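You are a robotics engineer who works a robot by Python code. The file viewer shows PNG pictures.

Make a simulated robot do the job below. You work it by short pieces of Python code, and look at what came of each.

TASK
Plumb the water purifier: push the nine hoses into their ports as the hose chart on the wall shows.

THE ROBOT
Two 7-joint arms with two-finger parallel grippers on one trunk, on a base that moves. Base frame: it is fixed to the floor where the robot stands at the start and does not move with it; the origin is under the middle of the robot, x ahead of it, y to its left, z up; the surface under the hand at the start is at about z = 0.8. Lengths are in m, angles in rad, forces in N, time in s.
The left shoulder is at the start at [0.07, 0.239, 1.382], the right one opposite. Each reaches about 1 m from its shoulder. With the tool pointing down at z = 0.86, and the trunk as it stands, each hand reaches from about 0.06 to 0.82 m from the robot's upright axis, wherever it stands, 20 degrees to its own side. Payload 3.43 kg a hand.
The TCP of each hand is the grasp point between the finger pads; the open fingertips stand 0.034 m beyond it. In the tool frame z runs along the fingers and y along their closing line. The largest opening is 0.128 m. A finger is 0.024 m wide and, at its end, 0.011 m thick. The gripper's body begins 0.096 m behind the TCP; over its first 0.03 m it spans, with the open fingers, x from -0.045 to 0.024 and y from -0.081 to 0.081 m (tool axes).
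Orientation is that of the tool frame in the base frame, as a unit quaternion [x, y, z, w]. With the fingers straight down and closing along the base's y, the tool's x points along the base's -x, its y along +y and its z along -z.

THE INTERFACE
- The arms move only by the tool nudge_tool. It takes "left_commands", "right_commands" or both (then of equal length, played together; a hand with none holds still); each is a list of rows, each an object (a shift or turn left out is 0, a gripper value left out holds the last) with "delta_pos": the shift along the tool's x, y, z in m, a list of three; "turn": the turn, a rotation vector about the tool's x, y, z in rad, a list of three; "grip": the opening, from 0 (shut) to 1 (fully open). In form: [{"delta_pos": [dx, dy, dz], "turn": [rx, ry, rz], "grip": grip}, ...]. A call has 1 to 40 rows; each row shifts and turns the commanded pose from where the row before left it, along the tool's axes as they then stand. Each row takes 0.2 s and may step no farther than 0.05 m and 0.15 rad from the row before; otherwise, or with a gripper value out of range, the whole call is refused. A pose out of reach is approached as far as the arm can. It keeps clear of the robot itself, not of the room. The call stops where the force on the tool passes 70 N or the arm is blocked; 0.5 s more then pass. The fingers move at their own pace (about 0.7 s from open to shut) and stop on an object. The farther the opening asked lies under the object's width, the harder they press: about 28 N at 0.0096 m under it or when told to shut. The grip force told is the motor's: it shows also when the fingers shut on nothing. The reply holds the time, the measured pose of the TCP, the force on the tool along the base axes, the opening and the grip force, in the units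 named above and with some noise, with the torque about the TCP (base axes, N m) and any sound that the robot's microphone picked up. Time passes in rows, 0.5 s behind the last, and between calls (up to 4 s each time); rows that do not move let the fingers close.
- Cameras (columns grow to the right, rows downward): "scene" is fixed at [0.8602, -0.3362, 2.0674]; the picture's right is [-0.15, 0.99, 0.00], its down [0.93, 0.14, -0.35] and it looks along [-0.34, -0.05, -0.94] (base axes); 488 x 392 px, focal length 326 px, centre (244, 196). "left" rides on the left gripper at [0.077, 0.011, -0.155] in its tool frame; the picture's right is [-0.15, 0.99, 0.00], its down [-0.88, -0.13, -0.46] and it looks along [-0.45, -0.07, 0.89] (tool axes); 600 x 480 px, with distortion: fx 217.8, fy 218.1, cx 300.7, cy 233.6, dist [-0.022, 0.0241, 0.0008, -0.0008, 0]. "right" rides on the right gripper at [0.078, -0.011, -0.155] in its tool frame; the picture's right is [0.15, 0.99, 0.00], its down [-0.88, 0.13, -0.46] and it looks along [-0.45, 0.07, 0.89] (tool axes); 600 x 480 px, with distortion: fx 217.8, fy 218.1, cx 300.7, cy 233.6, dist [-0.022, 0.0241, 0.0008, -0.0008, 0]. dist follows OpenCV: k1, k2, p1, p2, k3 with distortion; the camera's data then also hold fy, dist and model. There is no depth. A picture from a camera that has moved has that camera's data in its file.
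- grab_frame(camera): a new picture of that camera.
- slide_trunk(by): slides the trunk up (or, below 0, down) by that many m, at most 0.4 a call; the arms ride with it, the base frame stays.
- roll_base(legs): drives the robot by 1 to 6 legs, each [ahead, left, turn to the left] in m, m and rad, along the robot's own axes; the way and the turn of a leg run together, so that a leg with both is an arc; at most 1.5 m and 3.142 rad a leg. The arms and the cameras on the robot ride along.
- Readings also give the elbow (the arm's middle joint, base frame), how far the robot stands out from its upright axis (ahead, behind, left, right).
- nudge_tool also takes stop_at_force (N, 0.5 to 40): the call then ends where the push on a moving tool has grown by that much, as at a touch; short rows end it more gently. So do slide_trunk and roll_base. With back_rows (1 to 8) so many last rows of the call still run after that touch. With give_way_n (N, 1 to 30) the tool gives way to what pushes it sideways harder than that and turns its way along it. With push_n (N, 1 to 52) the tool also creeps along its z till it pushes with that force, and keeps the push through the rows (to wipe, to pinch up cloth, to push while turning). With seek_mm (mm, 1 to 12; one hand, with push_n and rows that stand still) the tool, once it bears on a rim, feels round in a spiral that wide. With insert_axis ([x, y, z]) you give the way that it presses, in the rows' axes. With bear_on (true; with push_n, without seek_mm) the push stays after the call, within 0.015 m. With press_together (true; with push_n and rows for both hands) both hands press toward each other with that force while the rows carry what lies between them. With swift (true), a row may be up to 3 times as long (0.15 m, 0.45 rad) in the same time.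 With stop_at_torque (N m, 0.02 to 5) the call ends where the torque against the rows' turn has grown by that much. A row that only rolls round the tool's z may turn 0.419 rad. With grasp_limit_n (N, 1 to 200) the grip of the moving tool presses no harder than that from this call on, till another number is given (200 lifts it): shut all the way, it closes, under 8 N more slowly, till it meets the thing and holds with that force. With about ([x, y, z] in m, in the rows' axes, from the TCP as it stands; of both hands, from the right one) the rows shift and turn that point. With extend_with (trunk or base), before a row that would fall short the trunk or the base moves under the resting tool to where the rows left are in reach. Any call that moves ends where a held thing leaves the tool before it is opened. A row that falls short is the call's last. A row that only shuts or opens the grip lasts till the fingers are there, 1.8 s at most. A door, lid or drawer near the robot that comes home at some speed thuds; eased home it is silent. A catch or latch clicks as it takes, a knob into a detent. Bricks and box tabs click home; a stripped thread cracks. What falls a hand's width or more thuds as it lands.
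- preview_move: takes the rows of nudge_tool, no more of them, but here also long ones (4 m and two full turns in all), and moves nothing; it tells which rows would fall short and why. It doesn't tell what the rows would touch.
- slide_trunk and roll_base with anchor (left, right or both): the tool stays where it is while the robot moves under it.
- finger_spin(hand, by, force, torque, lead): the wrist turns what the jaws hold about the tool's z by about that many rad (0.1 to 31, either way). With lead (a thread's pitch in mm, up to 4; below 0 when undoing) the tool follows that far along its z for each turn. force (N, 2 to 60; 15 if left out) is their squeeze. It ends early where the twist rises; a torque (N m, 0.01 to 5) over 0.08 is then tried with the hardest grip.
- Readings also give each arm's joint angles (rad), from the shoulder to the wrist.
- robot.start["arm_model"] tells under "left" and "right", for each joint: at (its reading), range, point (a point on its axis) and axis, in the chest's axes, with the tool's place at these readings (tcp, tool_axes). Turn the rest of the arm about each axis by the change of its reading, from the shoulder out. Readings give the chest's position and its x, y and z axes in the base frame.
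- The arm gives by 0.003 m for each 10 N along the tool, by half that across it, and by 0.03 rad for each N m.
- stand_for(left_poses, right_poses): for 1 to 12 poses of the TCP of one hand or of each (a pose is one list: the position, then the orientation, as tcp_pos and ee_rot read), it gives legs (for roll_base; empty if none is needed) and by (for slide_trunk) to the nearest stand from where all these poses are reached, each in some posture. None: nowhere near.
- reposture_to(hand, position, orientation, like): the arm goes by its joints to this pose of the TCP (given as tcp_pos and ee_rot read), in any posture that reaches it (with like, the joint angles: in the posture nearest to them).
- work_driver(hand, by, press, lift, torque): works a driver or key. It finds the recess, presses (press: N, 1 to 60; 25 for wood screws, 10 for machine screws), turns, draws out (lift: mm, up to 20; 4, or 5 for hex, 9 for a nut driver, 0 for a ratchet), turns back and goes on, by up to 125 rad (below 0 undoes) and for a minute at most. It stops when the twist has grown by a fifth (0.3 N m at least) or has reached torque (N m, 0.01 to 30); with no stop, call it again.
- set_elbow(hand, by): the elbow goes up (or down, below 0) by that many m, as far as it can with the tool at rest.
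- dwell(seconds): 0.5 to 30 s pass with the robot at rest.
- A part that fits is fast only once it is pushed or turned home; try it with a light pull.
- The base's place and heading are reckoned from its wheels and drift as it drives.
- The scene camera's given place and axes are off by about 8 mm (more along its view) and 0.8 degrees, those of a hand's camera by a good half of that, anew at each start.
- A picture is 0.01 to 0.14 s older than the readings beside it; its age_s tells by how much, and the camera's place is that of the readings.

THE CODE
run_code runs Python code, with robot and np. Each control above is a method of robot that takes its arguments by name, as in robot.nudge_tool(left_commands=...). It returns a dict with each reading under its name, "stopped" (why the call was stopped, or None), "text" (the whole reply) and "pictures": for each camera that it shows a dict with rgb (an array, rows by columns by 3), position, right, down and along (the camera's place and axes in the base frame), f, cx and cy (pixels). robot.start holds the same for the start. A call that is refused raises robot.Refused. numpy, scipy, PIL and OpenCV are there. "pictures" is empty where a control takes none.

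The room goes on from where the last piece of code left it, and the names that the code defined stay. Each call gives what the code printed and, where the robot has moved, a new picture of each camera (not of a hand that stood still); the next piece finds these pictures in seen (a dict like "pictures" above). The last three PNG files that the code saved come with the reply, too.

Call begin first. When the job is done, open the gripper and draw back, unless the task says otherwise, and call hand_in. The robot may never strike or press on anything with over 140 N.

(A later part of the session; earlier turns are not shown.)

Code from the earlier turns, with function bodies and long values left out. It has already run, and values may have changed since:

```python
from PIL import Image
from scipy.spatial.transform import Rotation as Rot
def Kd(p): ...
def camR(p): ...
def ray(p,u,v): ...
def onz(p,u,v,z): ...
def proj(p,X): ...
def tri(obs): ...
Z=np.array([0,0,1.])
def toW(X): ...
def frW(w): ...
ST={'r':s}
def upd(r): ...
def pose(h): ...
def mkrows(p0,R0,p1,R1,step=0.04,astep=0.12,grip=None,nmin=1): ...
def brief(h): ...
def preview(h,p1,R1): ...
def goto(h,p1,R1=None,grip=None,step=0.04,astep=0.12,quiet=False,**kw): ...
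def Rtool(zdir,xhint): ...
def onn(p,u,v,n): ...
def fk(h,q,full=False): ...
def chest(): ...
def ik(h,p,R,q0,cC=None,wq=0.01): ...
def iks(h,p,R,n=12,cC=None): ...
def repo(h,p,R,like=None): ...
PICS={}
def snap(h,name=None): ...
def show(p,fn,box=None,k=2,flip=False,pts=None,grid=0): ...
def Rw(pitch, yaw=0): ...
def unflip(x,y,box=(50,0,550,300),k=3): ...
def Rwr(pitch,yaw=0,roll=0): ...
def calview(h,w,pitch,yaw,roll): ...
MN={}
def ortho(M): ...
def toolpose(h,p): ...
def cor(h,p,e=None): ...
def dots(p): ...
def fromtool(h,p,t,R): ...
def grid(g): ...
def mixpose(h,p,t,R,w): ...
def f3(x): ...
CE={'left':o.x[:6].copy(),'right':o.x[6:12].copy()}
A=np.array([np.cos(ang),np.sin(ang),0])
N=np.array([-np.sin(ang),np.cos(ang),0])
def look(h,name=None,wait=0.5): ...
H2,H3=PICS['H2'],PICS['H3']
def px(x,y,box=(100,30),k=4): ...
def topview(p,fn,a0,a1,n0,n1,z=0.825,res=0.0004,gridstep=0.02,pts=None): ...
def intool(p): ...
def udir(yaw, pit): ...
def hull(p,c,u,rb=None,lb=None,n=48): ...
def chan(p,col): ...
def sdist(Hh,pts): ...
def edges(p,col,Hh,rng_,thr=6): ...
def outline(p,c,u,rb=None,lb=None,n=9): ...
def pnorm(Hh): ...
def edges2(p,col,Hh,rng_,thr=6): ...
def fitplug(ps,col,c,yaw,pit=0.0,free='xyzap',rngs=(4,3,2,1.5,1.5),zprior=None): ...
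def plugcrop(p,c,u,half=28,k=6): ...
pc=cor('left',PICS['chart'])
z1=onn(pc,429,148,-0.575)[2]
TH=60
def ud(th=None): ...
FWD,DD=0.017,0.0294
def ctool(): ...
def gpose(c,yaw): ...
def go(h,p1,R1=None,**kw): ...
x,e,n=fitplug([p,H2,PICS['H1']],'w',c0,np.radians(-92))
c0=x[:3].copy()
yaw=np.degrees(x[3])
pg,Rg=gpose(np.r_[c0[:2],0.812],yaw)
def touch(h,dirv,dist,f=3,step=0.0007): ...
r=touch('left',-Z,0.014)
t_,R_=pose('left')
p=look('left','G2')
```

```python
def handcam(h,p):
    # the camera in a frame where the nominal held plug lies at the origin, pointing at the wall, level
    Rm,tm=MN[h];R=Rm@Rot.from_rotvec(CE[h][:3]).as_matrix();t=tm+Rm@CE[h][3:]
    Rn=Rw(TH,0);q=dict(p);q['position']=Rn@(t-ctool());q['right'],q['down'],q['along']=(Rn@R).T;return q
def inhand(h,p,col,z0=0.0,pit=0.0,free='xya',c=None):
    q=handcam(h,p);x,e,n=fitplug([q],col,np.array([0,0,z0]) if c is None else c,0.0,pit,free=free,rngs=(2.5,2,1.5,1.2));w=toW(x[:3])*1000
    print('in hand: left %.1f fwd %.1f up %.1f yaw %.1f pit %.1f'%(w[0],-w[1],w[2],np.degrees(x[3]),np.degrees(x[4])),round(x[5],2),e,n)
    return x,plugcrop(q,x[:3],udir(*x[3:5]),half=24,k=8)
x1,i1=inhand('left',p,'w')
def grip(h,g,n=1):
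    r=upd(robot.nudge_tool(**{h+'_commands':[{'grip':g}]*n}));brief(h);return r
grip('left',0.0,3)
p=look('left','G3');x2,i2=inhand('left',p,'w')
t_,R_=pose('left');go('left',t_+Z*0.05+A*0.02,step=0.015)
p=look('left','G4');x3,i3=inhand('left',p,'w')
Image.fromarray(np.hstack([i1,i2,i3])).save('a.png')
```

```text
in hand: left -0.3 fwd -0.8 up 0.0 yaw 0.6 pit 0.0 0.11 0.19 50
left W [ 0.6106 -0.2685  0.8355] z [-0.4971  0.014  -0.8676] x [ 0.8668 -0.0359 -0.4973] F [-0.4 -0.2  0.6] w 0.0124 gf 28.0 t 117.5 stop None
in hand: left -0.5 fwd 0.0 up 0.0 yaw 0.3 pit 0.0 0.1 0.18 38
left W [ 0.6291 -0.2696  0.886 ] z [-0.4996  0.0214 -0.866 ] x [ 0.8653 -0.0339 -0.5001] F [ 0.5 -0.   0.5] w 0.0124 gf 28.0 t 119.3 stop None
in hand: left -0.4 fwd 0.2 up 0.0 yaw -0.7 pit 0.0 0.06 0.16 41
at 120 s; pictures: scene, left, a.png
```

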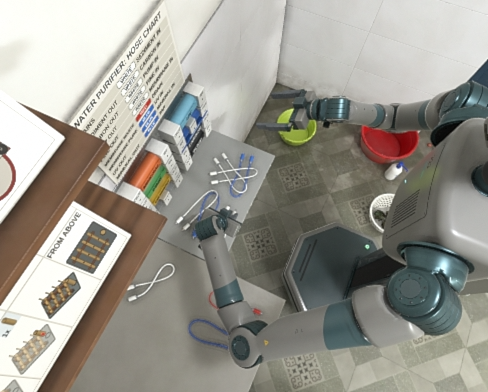

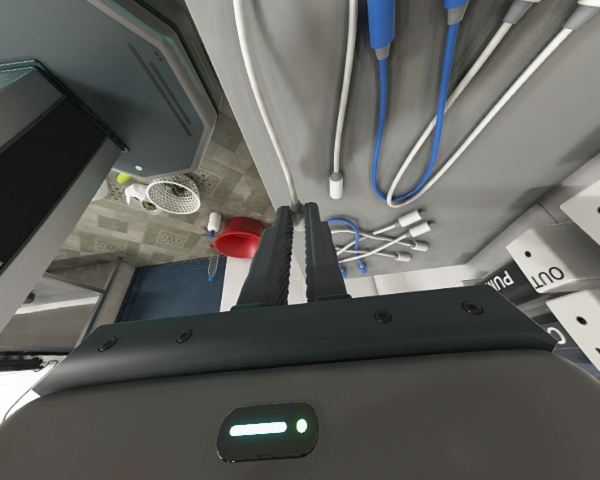

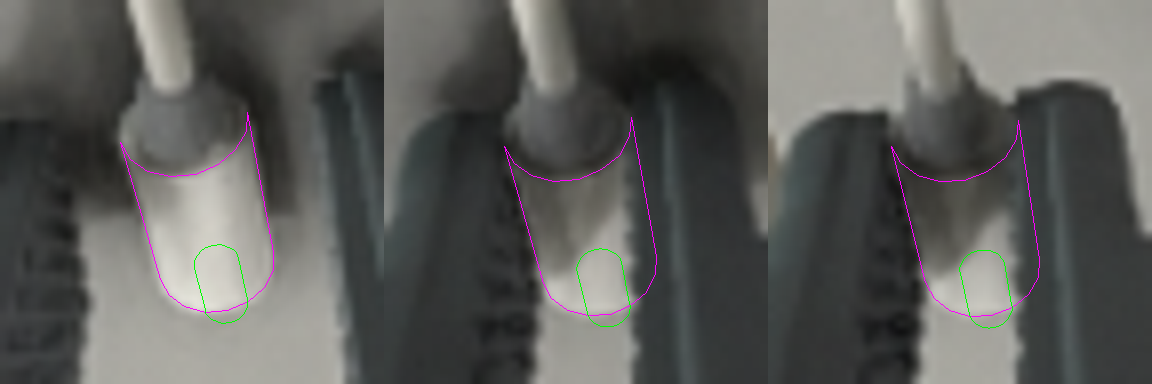

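```python
def plugto(h,w,yaw=0,**kw):
    pg,Rg=gpose(frW(w),yaw);return go(h,pg,Rg,**kw)
plugto('left',[0.66,-0.29,0.93],-70,step=0.02)
plugto('left',[0.66,-0.31,1.0],0,step=0.02,astep=0.08)
r=go('right',frW([0.50,-0.33,1.03]),Rw(35,70));print(r['right_joint angles'])
p=look('right','S1');show(p,'a.png',(100,0,500,300),3,True)
```

```text
left W [ 0.6778 -0.2836  0.9585] z [-0.4632 -0.1694 -0.8699] x [ 0.8196  0.2915 -0.4932] F [-0.2  0.9 -0.3] w 0.0124 gf 28.4 t 121.2 stop None
left W [ 0.6601 -0.2926  1.0302] z [-0.0084 -0.5001 -0.8659] x [-0.      0.866  -0.5001] F [-0.1 -0.7  0.5] w 0.0124 gf 27.9 t 125.5 stop None
right W [ 0.501 -0.33   1.03 ] z [ 0.7668 -0.2791 -0.5781] x [-0.5429  0.1985 -0.816 ] F [-0.3  0.9 -0.2] w 0.1279 gf 0.0 t 128.7 stop None
[0.698, 0.543, -0.881, 1.787, 1.208, -0.909, -0.398]
at 129 s; pictures: scene, right, left, a.png
```

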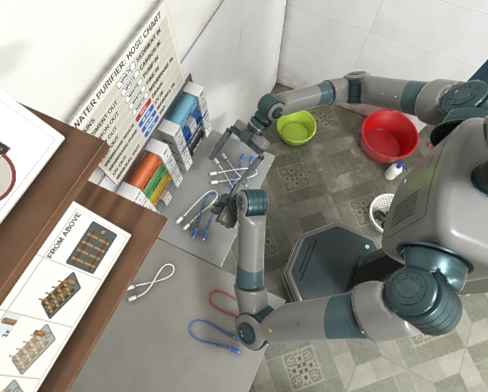

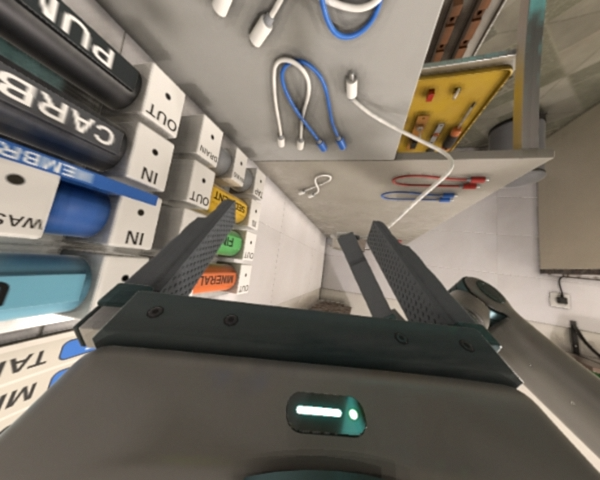

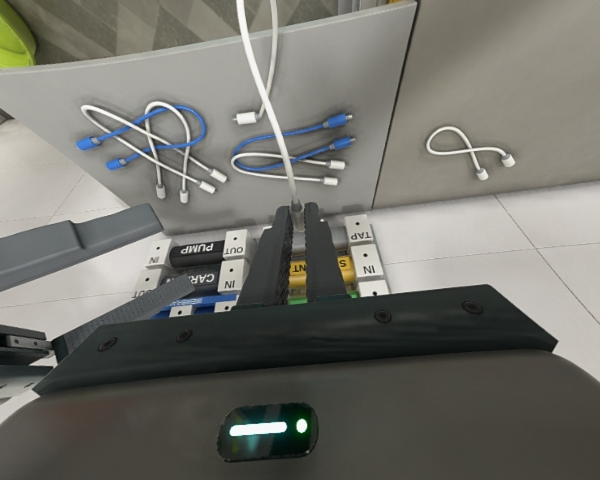

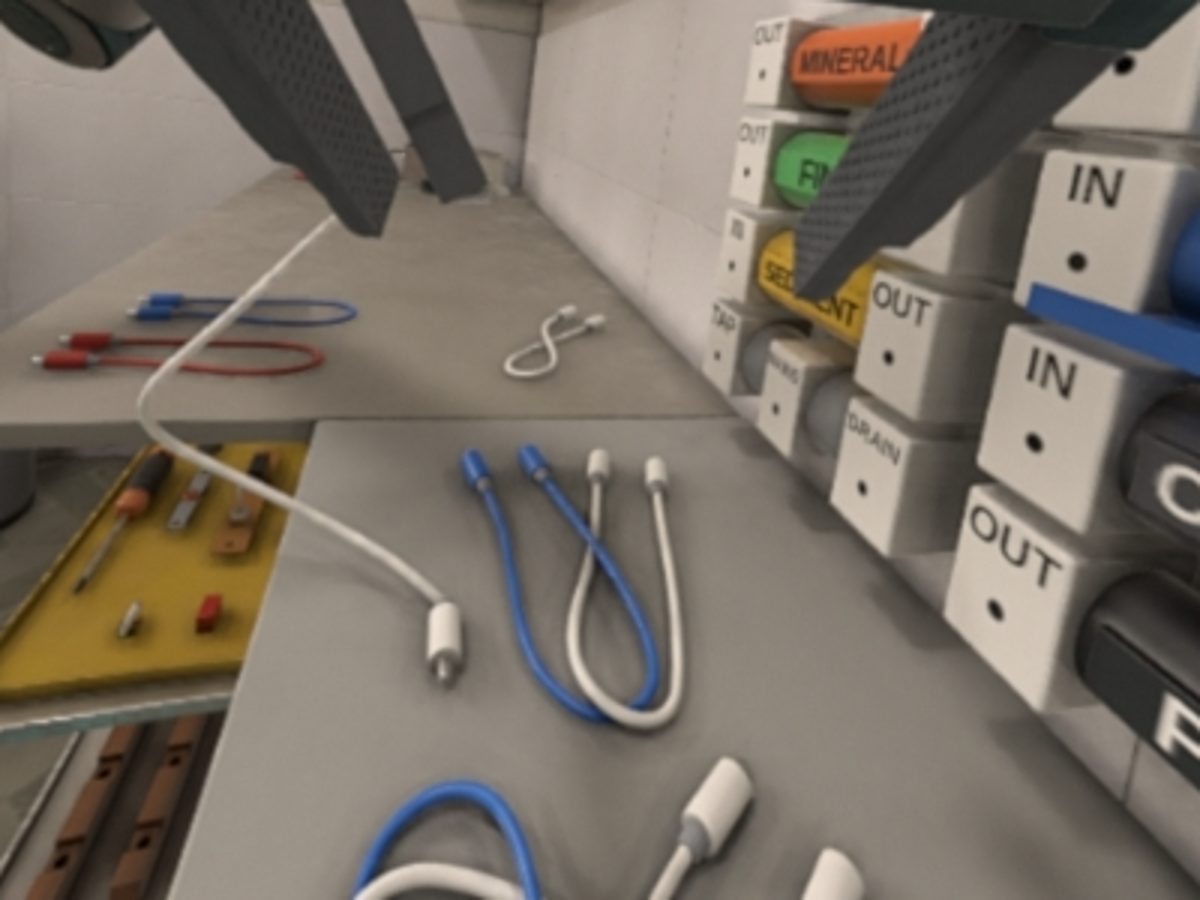

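```python
plugto('left',[0.66,-0.33,1.12],0,step=0.015)
r=go('right',frW([0.50,-0.33,1.12]),Rw(40,75))
p=look('right','S2',wait=1.5);show(p,'a.png',(100,0,500,300),3,True)
```

```text
left W [ 0.6594 -0.3133  1.1522] z [ 0.0008 -0.5044 -0.8635] x [-0.0092  0.8634 -0.5044] F [ 0.2 -0.3 -1.3] w 0.0124 gf 27.8 t 131.4 stop None
right W [ 0.4986 -0.3289  1.1206] z [ 0.7437 -0.1961 -0.6391] x [-0.6185  0.1613 -0.7691] F [-0.4 -0.1  0.3] w 0.1279 gf 0.1 t 132.7 stop None
at 134 s; pictures: scene, right, left, a.png
```

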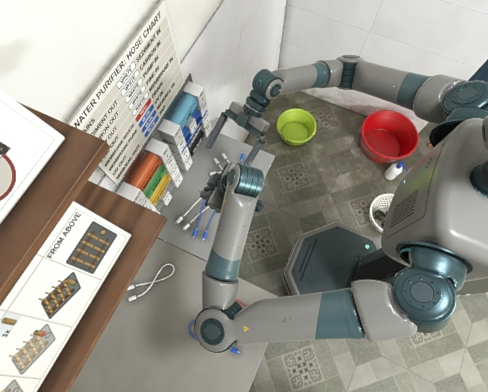

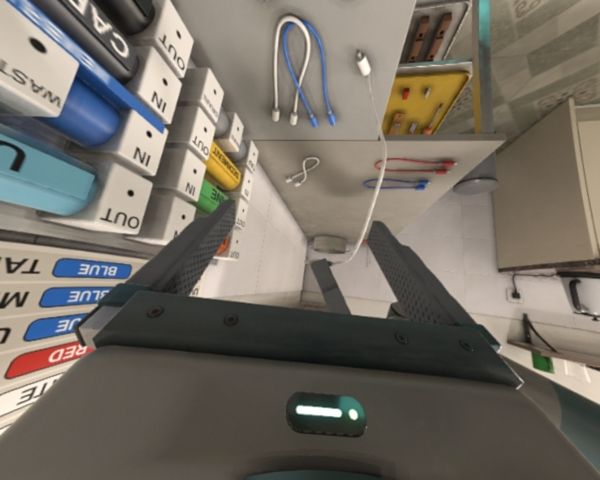

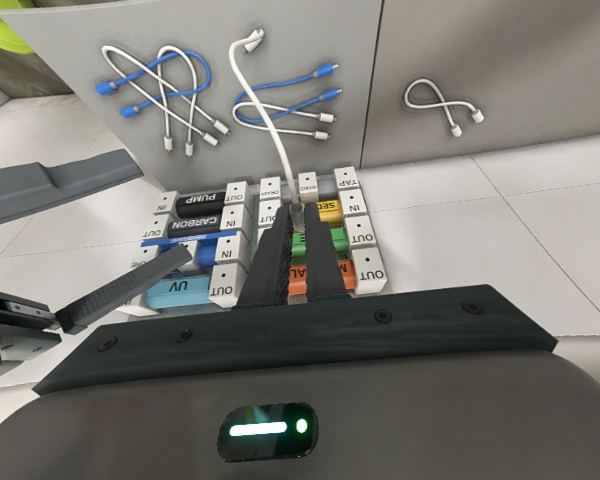

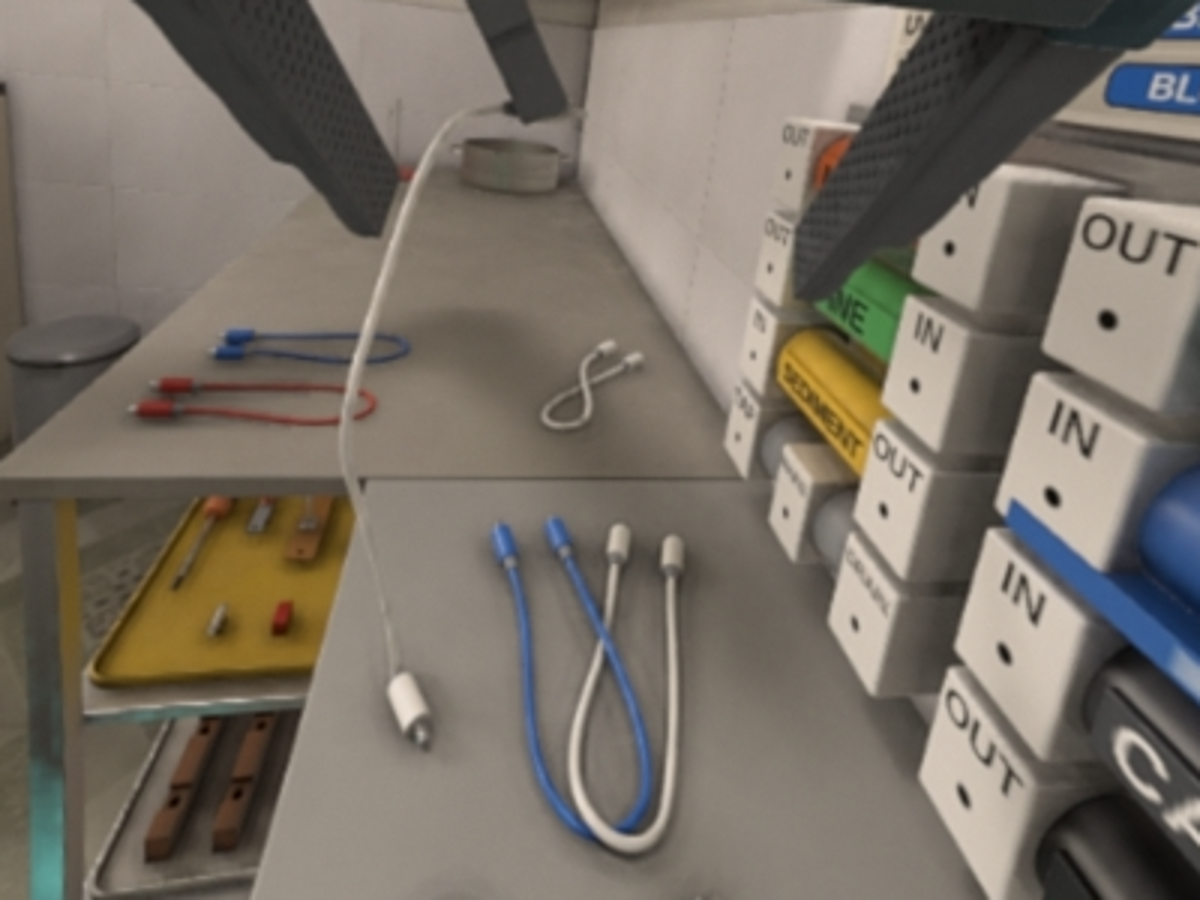

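```python
xs,e,n=fitplug([PICS['S1']],'w',frW([0.66,-0.31,1.0]),0.0,free='yz') if False else (0,0,0)
t_,R_=PICS['S2']['tool'];tl,Rl_=pose('left');cl=tl+Rl_@ctool()
Image.fromarray(plugcrop(PICS['S2'],cl,Rl_@ud()[0],half=30,k=10)).rotate(180).save('a.png')
go('right',frW([0.35,-0.30,1.05]),Rw(60,20))
plugto('left',[0.78,-0.31,0.98],0,step=0.02)
plugto('left',[1.0,-0.30,0.86],10,step=0.025)
r=plugto('left',[1.22,-0.31,0.83],25,step=0.025);print(r['left_joint angles'])
```

```text
right W [ 0.3496 -0.2984  1.0497] z [ 0.1717 -0.4737 -0.8638] x [-0.29    0.8136 -0.5039] F [ 0.5  0.1 -0.2] w 0.1279 gf 0.0 t 136.5 stop None
left W [ 0.7817 -0.2938  1.0079] z [ 0.004  -0.497  -0.8677] x [ 0.0016  0.8677 -0.497 ] F [-0.5  0.  -0.7] w 0.0124 gf 28.1 t 139.3 stop None
left W [ 0.9949 -0.2807  0.8896] z [ 0.0849 -0.4923 -0.8663] x [-0.1511  0.853  -0.4995] F [-0.7 -0.7  0.1] w 0.0124 gf 28.3 t 141.8 stop None
left W [ 1.2142 -0.298   0.8597] z [ 0.2105 -0.4557 -0.8649] x [-0.3664  0.7834 -0.502 ] F [ 0.  -0.1 -0.3] w 0.0124 gf 28.4 t 144.2 stop None
[0.628, 1.157, -1.096, 1.213, 0.997, -0.618, 0.707]
at 144 s; pictures: scene, right, left, a.png
```

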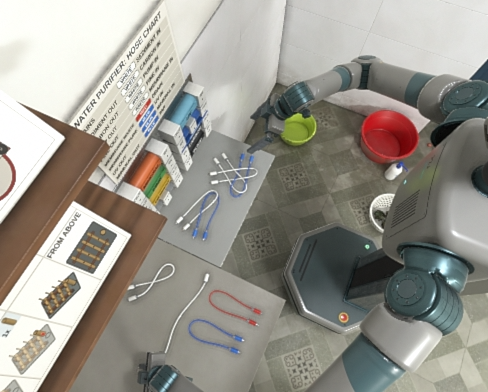

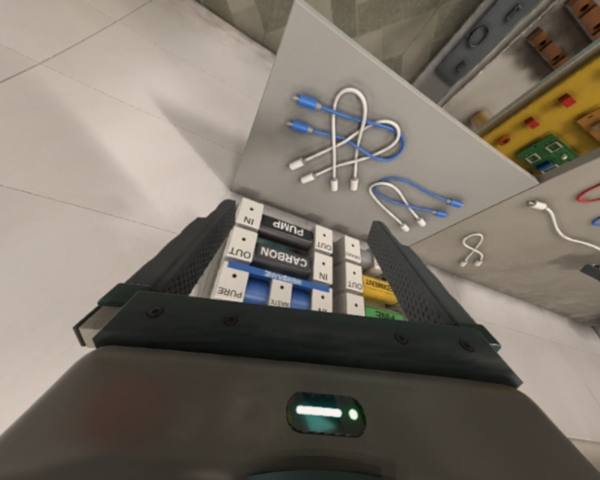

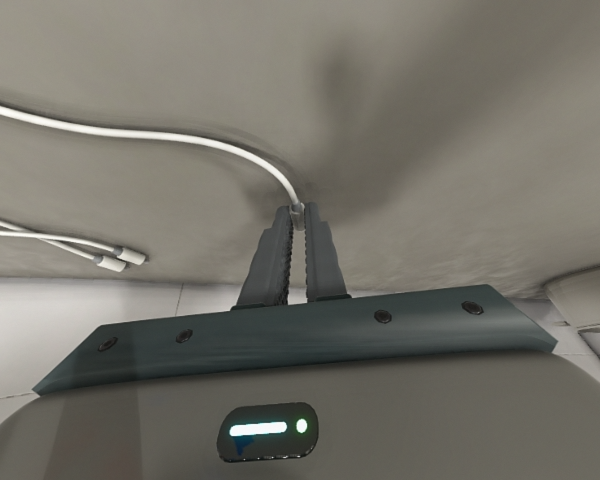

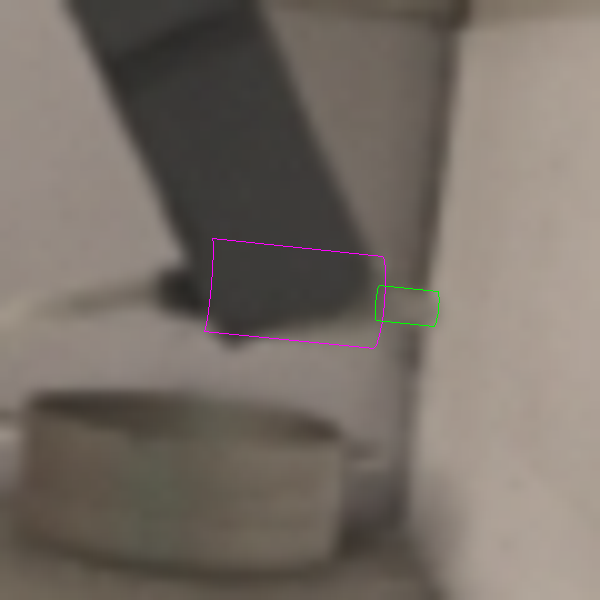

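```python
def plugpos(h):
    t,R=pose(h);u=toW(R@ud()[0]);return toW(t+R@ctool()),np.degrees(np.arctan2(u[0],-u[1]))
def place(h,w=None,yaw=None,up=0.07):
    w0,y0=plugpos(h);w=w0 if w is None else w;yaw=y0 if yaw is None else yaw
    plugto(h,[w[0],w[1],0.812],yaw,step=0.012,quiet=True);touch(h,-Z,0.012,step=0.001);print('down at',plugpos(h))
    upd(robot.nudge_tool(**{h+'_commands':[{'grip':0.22}]*2}));t,R=pose(h);go(h,t+Z*up,step=0.02,quiet=True)
place('left',[1.2,-0.32],25)
plugto('left',[0.9,-0.30,0.95],0,grip=0.6,quiet=True)
plugto('left',[0.68,-0.40,0.92],0,grip=1.0)
p=look('left','H6');topview(p,'a.png',0.5,0.95,-0.53,-0.22,z=0.806,res=0.0005)
for nm,col,w,yw in [('Wa','w',[0.708,-0.46,0.807],70),('Wb','w',[0.72,-0.422,0.807],70),('Ba','b',[0.733,-0.379,0.807],103),('Bb','b',[0.724,-0.339,0.807],103)]:
    x,e,n=fitplug([p,H3],col,frW(w),np.radians(yw),zprior=0.807);print(nm,toW(x[:3]),np.degrees(x[3:5]),x[5:],e,n)
```

```text
left W [ 1.1936 -0.3033  0.8356] z [ 0.2123 -0.4525 -0.8661] x [-0.3663  0.7849 -0.4998] F [-0.2  0.4 -0.3] w 0.0124 gf 28.0 t 148.0 stop stopped in row 9 (left hand): the force on the tool changed by as much as was asked; the commanded pose now lies on the row's line, as far along as the tool got
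down at (array([ 1.2008, -0.3187,  0.8062]), np.float64(25.04480164539303))
left W [ 0.6803 -0.3807  0.9487] z [-0.0003 -0.499  -0.8666] x [ 0.0021  0.8666 -0.499 ] F [ 0.3  0.1 -0.4] w 0.1278 gf 0.1 t 154.4 stop None
Wa [ 0.7106 -0.4597  0.8063] [72.8358  1.4356] [-0.1129] 0.13 111
Wb [ 0.7231 -0.4222  0.8057] [72.6265  0.9726] [0.0339] 0.16 117
Ba [ 0.7322 -0.3788  0.8058] [102.3643   1.7101] [-0.2202] 0.22 134
Bb [ 0.7234 -0.3389  0.8062] [102.3059   4.1838] [-0.1898] 0.16 146
at 155 s; pictures: scene, left, a.png
```

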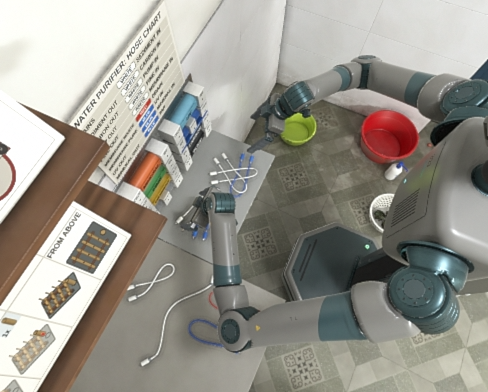

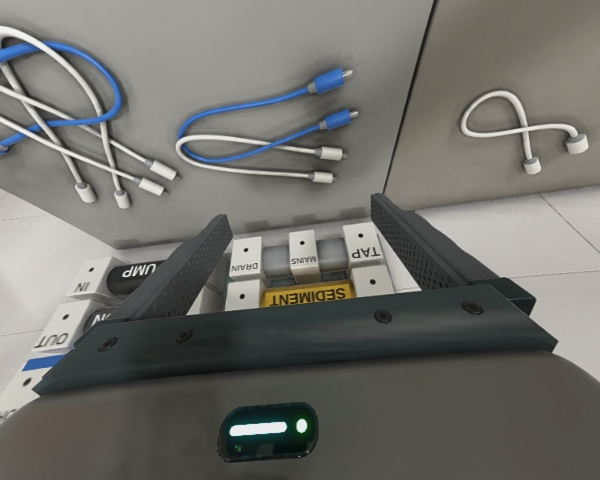

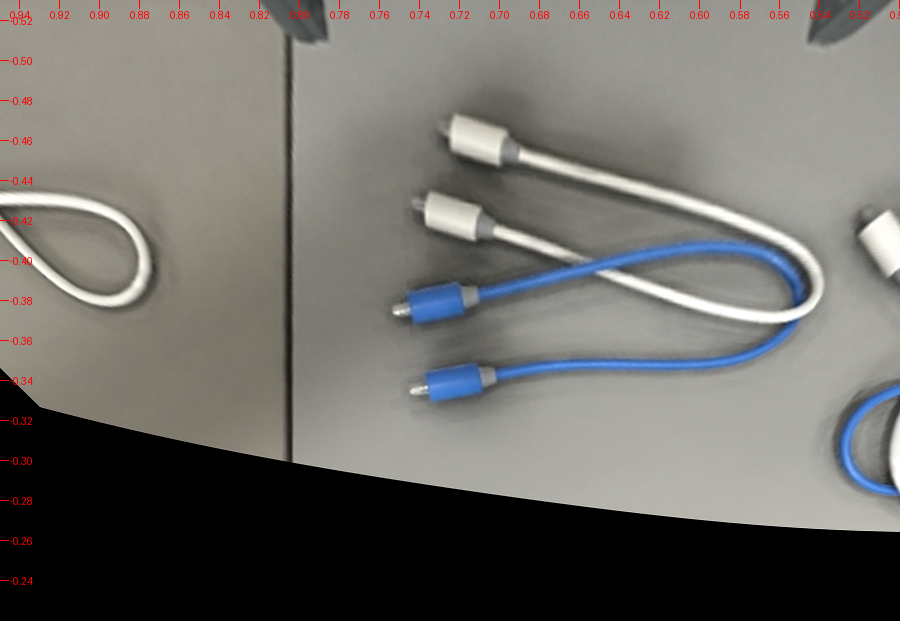

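```python
ph=PICS['H5']
pp=cor('left',seen['left'])
def chk(h,w,yaw,n=6):
    pg,Rg=gpose(frW(w),yaw);print(h,w,yaw,'|',preview(h,pg,Rg)[:230])
    for q,el,mg in iks(h,pg,Rg,n=n)[:3]: print('    ',q.round(2),toW(el).round(2),round(mg,2))
chk('left',[0.723,-0.339,0.81],102)
chk('left',[0.90,-0.05,0.81],179)
chk('right',[0.90,-0.05,0.81],179)
chk('right',[0.754,-0.50,0.876],0)
chk('left',[0.42,-0.50,1.016],0)
chk('left',[0.754,-0.50,1.086],0)
```

```text
left [0.723, -0.339, 0.81] 102 | every row is in reach
     [ 1.2   0.16 -1.92  0.97 -1.9   1.51 -0.4 ] [ 0.79 -0.16  1.22] 0.5
left [0.9, -0.05, 0.81] 179 | left hand would fall short: row 14, 15, 16, 17, 18, 19, 20, 21 (row 14: joint 6, 7 at its end (1 is at the shoulder); short by 0.007 m and 0.052 rad; another posture of the arm reaches the last pose; with extend_with the robot loo
     [ 0.96  0.98 -1.68  1.7  -1.65  1.41  0.7 ] [1.09 0.02 1.23] 0.6
     [ 0.94  0.98 -1.65  1.7   1.48 -1.42 -2.44] [1.09 0.02 1.23] 0.56
     [ 1.33 -0.32  2.25  1.7  -1.82 -0.96  1.92] [ 0.64 -0.17  1.27] 0.08
right [0.9, -0.05, 0.81] 179 | right hand would fall short: row 13, 14, 15, 16, 17, 18, 19 (row 13: the arm would meet the other arm; short by 0.007 m and 0.035 rad; no clear posture reaches the last pose from here; it does with the base 0.141 m ahead and 0.141
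right [0.754, -0.5, 0.876] 0 | right hand would fall short: row 7, 8, 9, 10 (row 7: the arm would meet the other arm; short by 0.017 m and 0.017 rad; no clear posture reaches the last pose from here; it does with the base 0.1 m ahead and 0.0 to the left and the
left [0.42, -0.5, 1.016] 0 | every row is in reach
     [ 1.32 -0.05 -1.51  1.04  0.83 -1.28  1.17] [ 0.7  -0.18  1.28] 0.35
     [ 1.45 -0.06 -1.79  1.04 -2.08  1.13 -1.86] [ 0.7  -0.19  1.33] 0.34
left [0.754, -0.5, 1.086] 0 | every row is in reach
     [ 1.39  0.65 -1.45  1.52  1.01 -1.24  0.93] [ 0.99 -0.12  1.32] 0.76
     [ 0.93  0.4  -0.6   1.52  0.55 -1.66  0.52] [ 0.91 -0.1   1.17] 0.35
at 155 s; pictures: scene
```

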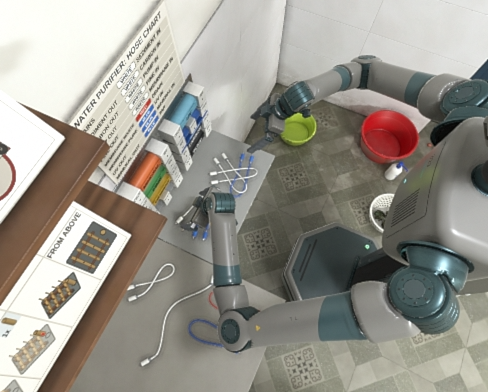

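```python
ZP=0.8065
HELD={}
def pick(h,col,w,yaw,others=(),g=0.22,close=True,hover=0.86):
    plugto(h,[w[0],w[1],hover],yaw,grip=0.45,quiet=True)
    p=look(h);c=frW([w[0],w[1],ZP]);ims=[]
    x,e,n=fitplug([p]+list(others),col,c,np.radians(yaw),0.02,free='xyap' if others else 'xya');w=toW(x[:3]);yaw=np.degrees(x[3])
    print('seen',w,np.degrees(x[3:5]).round(1),e,n);ims.append(plugcrop(p,x[:3],udir(*x[3:5]),24,6))
    if e>0.4 or n<25:
        Image.fromarray(np.hstack(ims)).save('pick.png');print('poor fit');return None
    plugto(h,[w[0],w[1],0.83],yaw,grip=g,quiet=True,step=0.02)
    p=look(h);x,e,n=fitplug([p],col,x[:3],x[3],x[4],free='xya',rngs=(3,2,1.5));w=toW(x[:3]);yaw=np.degrees(x[3])
    print('seen',w,round(yaw,1),e,n);ims.append(plugcrop(p,x[:3],udir(*x[3:5]),24,6));pit=x[4]
    plugto(h,[w[0],w[1],0.812],yaw,quiet=True,step=0.01)
    for it in range(3):
        r=touch_q(h,-Z,0.012);zz=plugpos(h)[0][2];p=look(h,wait=0)
        q=handcam(h,p);x,e,n=fitplug([q],col,np.zeros(3),0.0,pit,free='xya',rngs=(4,2.5,1.5,1.2));d=toW(x[:3])
        print('touch z %.4f left %.1f fwd %.1f yaw %.1f'%(zz,d[0]*1e3,-d[1]*1e3,np.degrees(x[3])),e,n,bool(r['stopped']))
        if (abs(d[0])<0.002 and -0.001<-d[1]<0.002 and abs(x[3])<0.08) or it==2: break
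        t,R=pose(h);go(h,t+Z*0.003+R@Rw(TH,0).T@(x[:3]+N*0.0005),Rot.from_rotvec(Z*x[3]).as_matrix()@R,quiet=True,step=0.003)
    ims.append(plugcrop(q,x[:3],udir(*x[3:5]),24,6))
    if close and zz<0.8095:
        upd(robot.nudge_tool(**{h+'_commands':[{'grip':0.0}]*3}));t,R=pose(h);go(h,t+Z*0.015,step=0.008)
        p=look(h);q=handcam(h,p);x,e,n=fitplug([q],col,x[:3]*0+N*d[1],0.0,pit,free='xya',rngs=(2,1.5,1.2));d=toW(x[:3])
        print('held left %.1f fwd %.1f yaw %.1f'%(d[0]*1e3,-d[1]*1e3,np.degrees(x[3])),e,n);ims.append(plugcrop(q,x[:3],udir(*x[3:5]),24,6))
        HELD[h]=dict(col=col,fwd=-d[1],pit=pit,img=p)
    Image.fromarray(np.hstack(ims)).save('pick.png');return x
def touch_q(h,dirv,dist,f=3,step=0.001):
    p0,R0=pose(h);n=int(np.ceil(dist/step))
    return upd(robot.nudge_tool(**{h+'_commands':[{'delta_pos':(R0.T@dirv*step).tolist()}]*min(n,40)},stop_at_force=f))
plugto('left',[0.70,-0.36,0.92],50,grip=0.45)
pick('left','b',[0.7322,-0.3788],102.4,others=[H3]);print(ST['r']['left_joint angles'])
```

```text
left W [ 0.6853 -0.3495  0.949 ] z [ 0.3915 -0.3202 -0.8627] x [-0.6653  0.5492 -0.5057] F [-1.1  0.6  0. ] w 0.0574 gf 0.1 t 157.1 stop None
seen [ 0.7332 -0.3788  0.8065] [106.8  13.2] 0.23 97
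seen [ 0.7304 -0.3798  0.8065] 101.4 0.2 48
touch z 0.8063 left -0.1 fwd -0.7 yaw 2.7 0.25 45 True
left W [ 0.7138 -0.3828  0.8509] z [ 0.4932  0.0979 -0.8644] x [-0.8479 -0.1681 -0.5028] F [0.5 0.1 0.2] w 0.013 gf 28.0 t 167.5 stop None
held left -0.4 fwd -0.6 yaw 4.7 0.06 26
[0.845, 0.038, -0.808, 0.81, 0.192, -1.813, 2.251]
at 168 s; pictures: scene, left, pick.png
```

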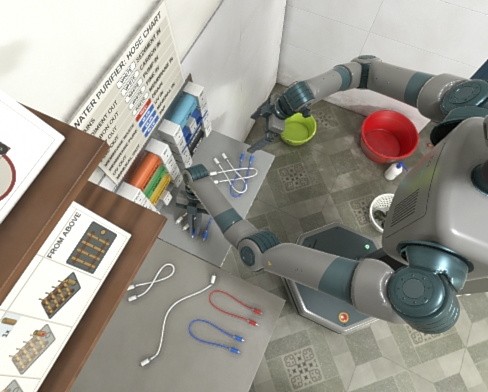

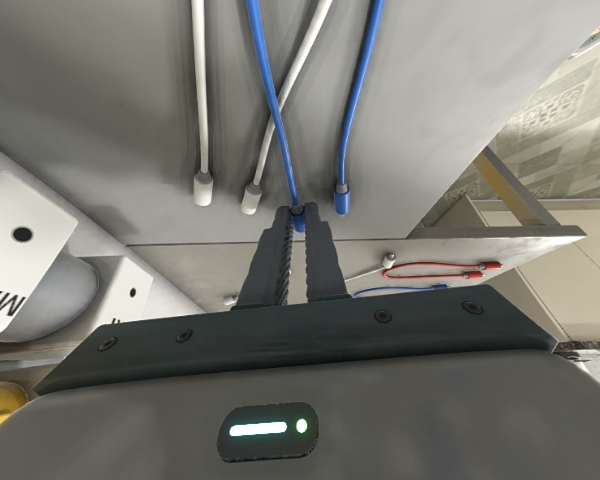

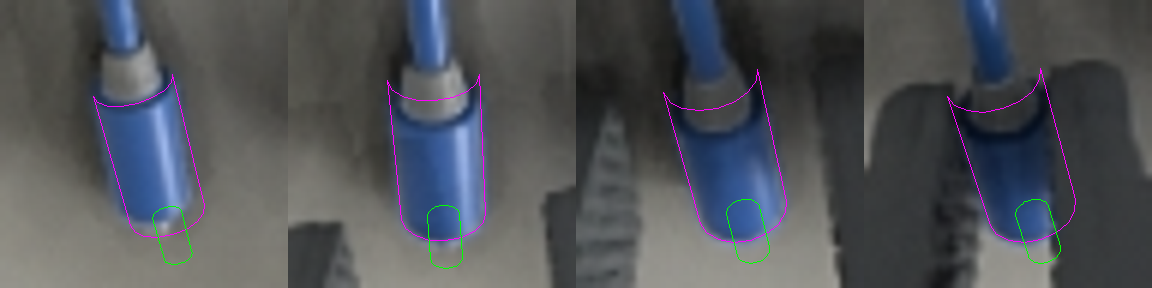

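```python
def held(h,col=None,p=None,pit=0.03,z0=0.0,fwd0=0.001):
    col=col or HELD[h]['col'];p=p or look(h,wait=0);q=handcam(h,p)
    x,e,n=fitplug([q],col,-N*fwd0+Z*z0,0.0,pit,free='xy',rngs=(3,2,1.5,1.2));d=toW(x[:3])
    print('held left %.1f fwd %.1f'%(d[0]*1e3,-d[1]*1e3),e,n);return x,plugcrop(q,x[:3],udir(*x[3:5]),24,8)
x,i1=held('left');HELD['left']['fwd']=-toW(x[:3])[1]
plugto('left',[0.70,-0.37,0.90],90,step=0.015,quiet=True)
plugto('left',[0.66,-0.36,1.0],40,step=0.015,astep=0.07,quiet=True)
plugto('left',[0.60,-0.39,1.06],0,step=0.015,astep=0.07)
go('right',frW([0.40,-0.33,1.03]),Rw(55,70))
x,i2=held('left');Image.fromarray(np.hstack([i1,i2])).save('a.png')
```

```text
held left -0.2 fwd 0.7 0.23 32
left W [ 0.6014 -0.373   1.0891] z [-0.0064 -0.5034 -0.864 ] x [ 0.0005  0.864  -0.5034] F [-0.2  0.7 -0.3] w 0.0131 gf 28.3 t 175.7 stop None
right W [ 0.4005 -0.3306  1.0305] z [ 0.5422 -0.1961 -0.8171] x [-0.7667  0.2825 -0.5765] F [ 0.3 -0.1 -0.4] w 0.1279 gf 0.1 t 178.1 stop None
held left -0.3 fwd -0.2 0.28 27
at 178 s; pictures: scene, right, left, a.png
```

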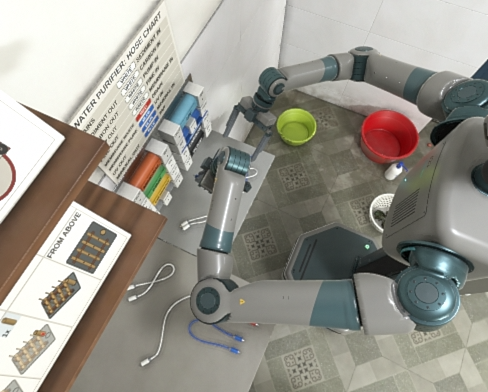

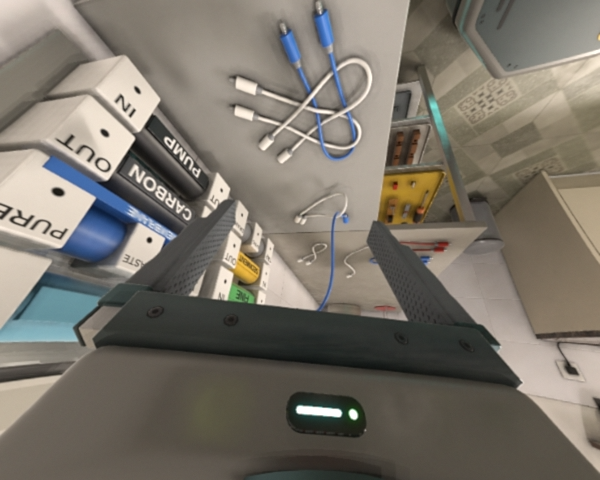

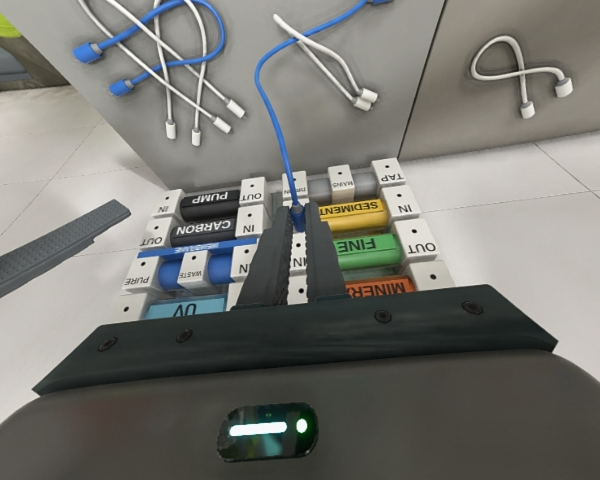

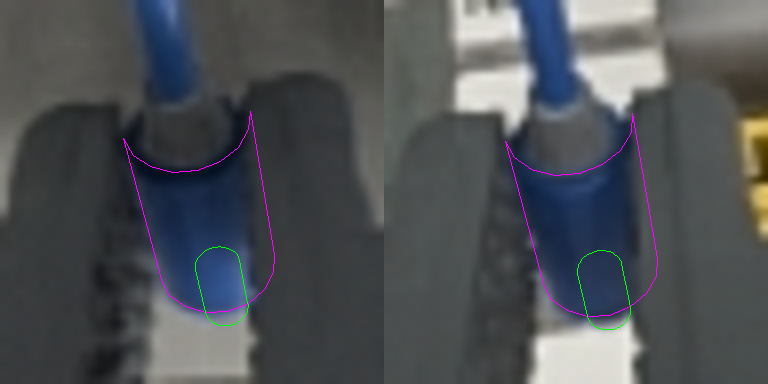

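```python
plugto('left',[0.59,-0.40,1.14],0,step=0.01)
go('right',frW([0.42,-0.33,1.03]),Rw(60,75))
p=look('right');show(p,'a.png',(220,100,420,300),5,True)
p=look('left',wait=0);show(p,'b.png',(200,0,420,160),5,True)
```

```text
left W [ 0.5884 -0.3838  1.1684] z [ 0.0059 -0.4996 -0.8663] x [-0.0037  0.8663 -0.4996] F [ 0.2 -0.2 -0.4] w 0.0131 gf 28.0 t 184.3 stop None
right W [ 0.4196 -0.33    1.0287] z [ 0.4798 -0.1317 -0.8675] x [-0.8374  0.2265 -0.4975] F [ 0.7  0.8 -0.1] w 0.1279 gf 0.1 t 185.3 stop None
at 186 s; pictures: scene, right, left, a.png, b.png
```

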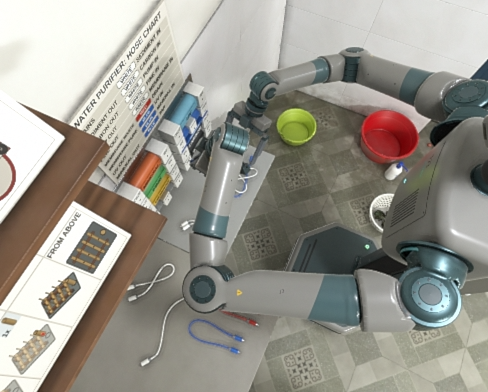

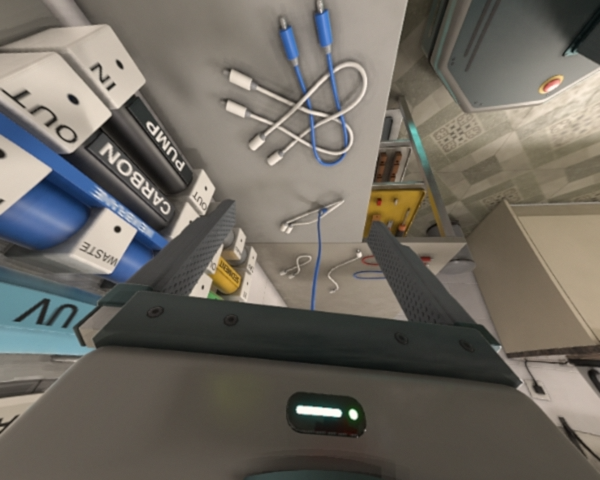

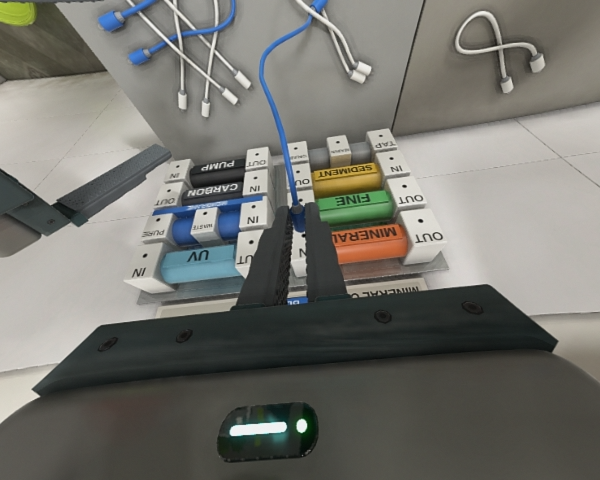

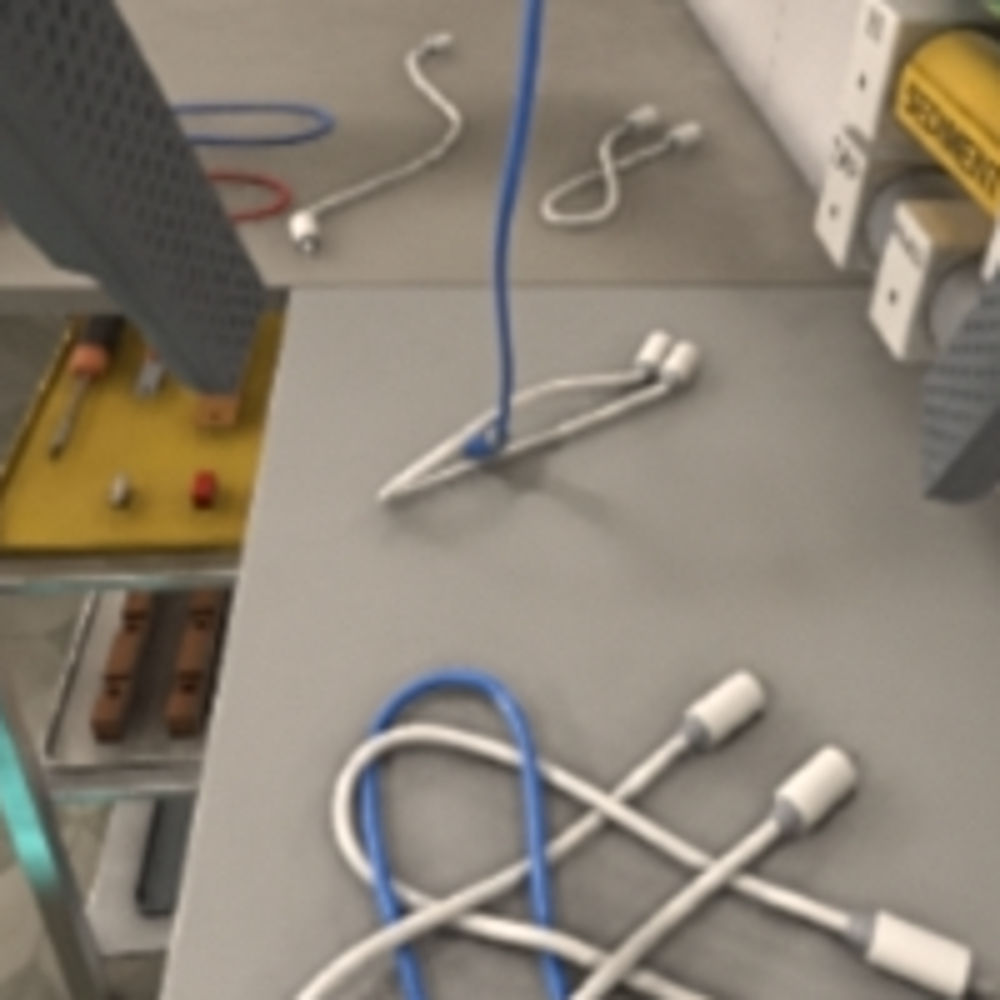

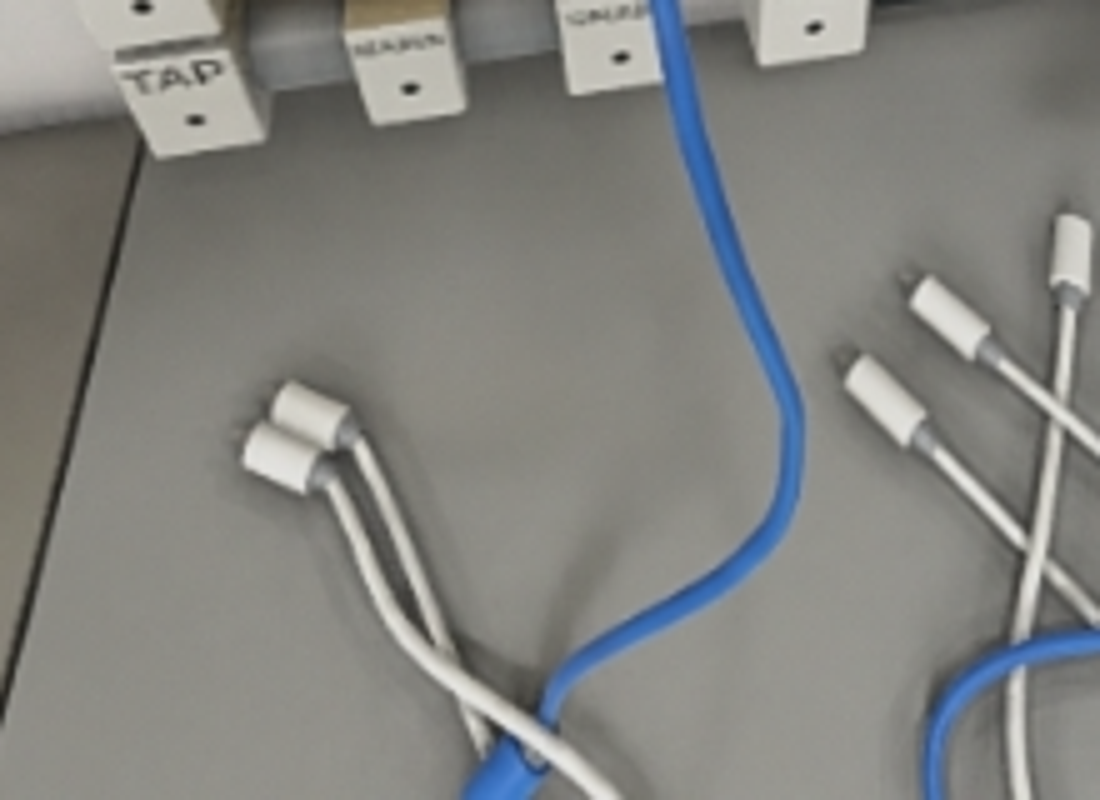

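```python
plugto('left',[0.585,-0.40,1.22],0,step=0.008)
p=look('right',wait=1.0);show(p,'a.png',(220,100,420,300),4,True)
```

```text
left W [ 0.5864 -0.3826  1.2493] z [ 0.0021 -0.4983 -0.867 ] x [ 0.004   0.867  -0.4983] F [ 0.1  0.3 -0.5] w 0.0131 gf 27.6 t 188.3 stop None
at 189 s; pictures: scene, left, a.png
```

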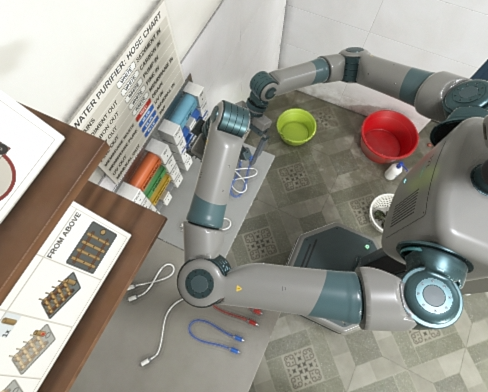

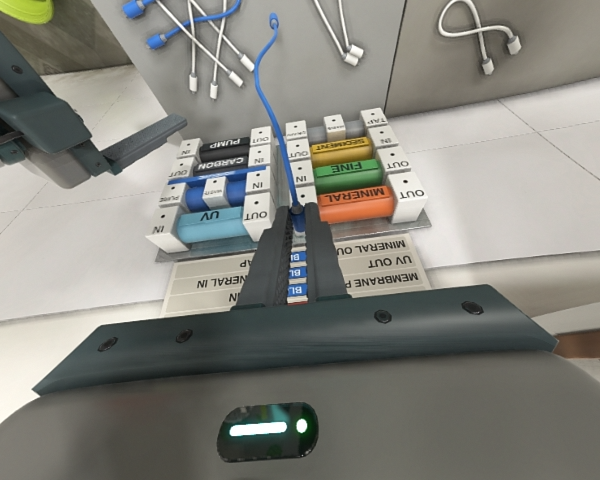

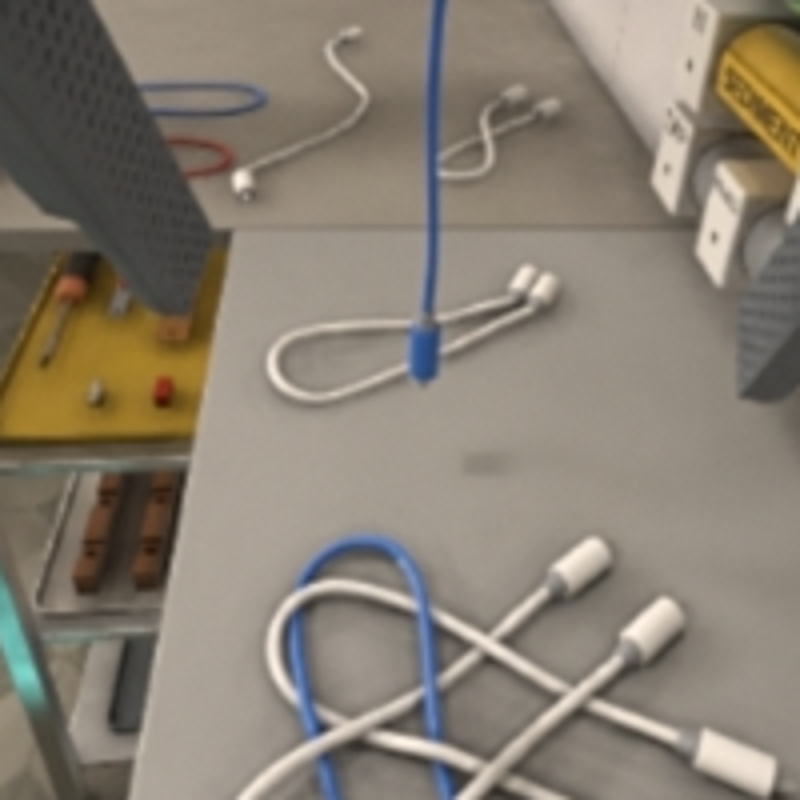

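```python
pl=look('left',wait=0);pr=look('right',wait=0)
X_,e=tri([(pl,273.5,20.5),(pr,*unflip(423,350,(220,100,420,300),4))]);w0,_=plugpos('left');print(toW(X_),e,toW(X_)-w0)
off=toW(X_)-w0
tgt=np.array([0.715,-0.295])
hx=tgt-off[:2];print('hand',hx)
hx[0]=min(hx[0],0.72);hx[1]=max(hx[1],-0.35)
plugto('left',[hx[0],hx[1],1.22],0,step=0.012);print(toW(ST['r']['left_elbow']))
upd(robot.dwell(seconds=1.5))
```

```text
[ 0.5768 -0.3415  0.8737] [0.0004, 0.0004] [-0.0096  0.0581 -0.3461]
hand [ 0.7246 -0.3531]
left W [ 0.7187 -0.3337  1.2499] z [ 0.0017 -0.496  -0.8683] x [ 0.0039  0.8683 -0.4959] F [-0.3  0.  -0.8] w 0.0131 gf 28.3 t 194.0 stop None
[ 1.0172 -0.099   1.3379]
at 196 s; pictures: scene, left
```

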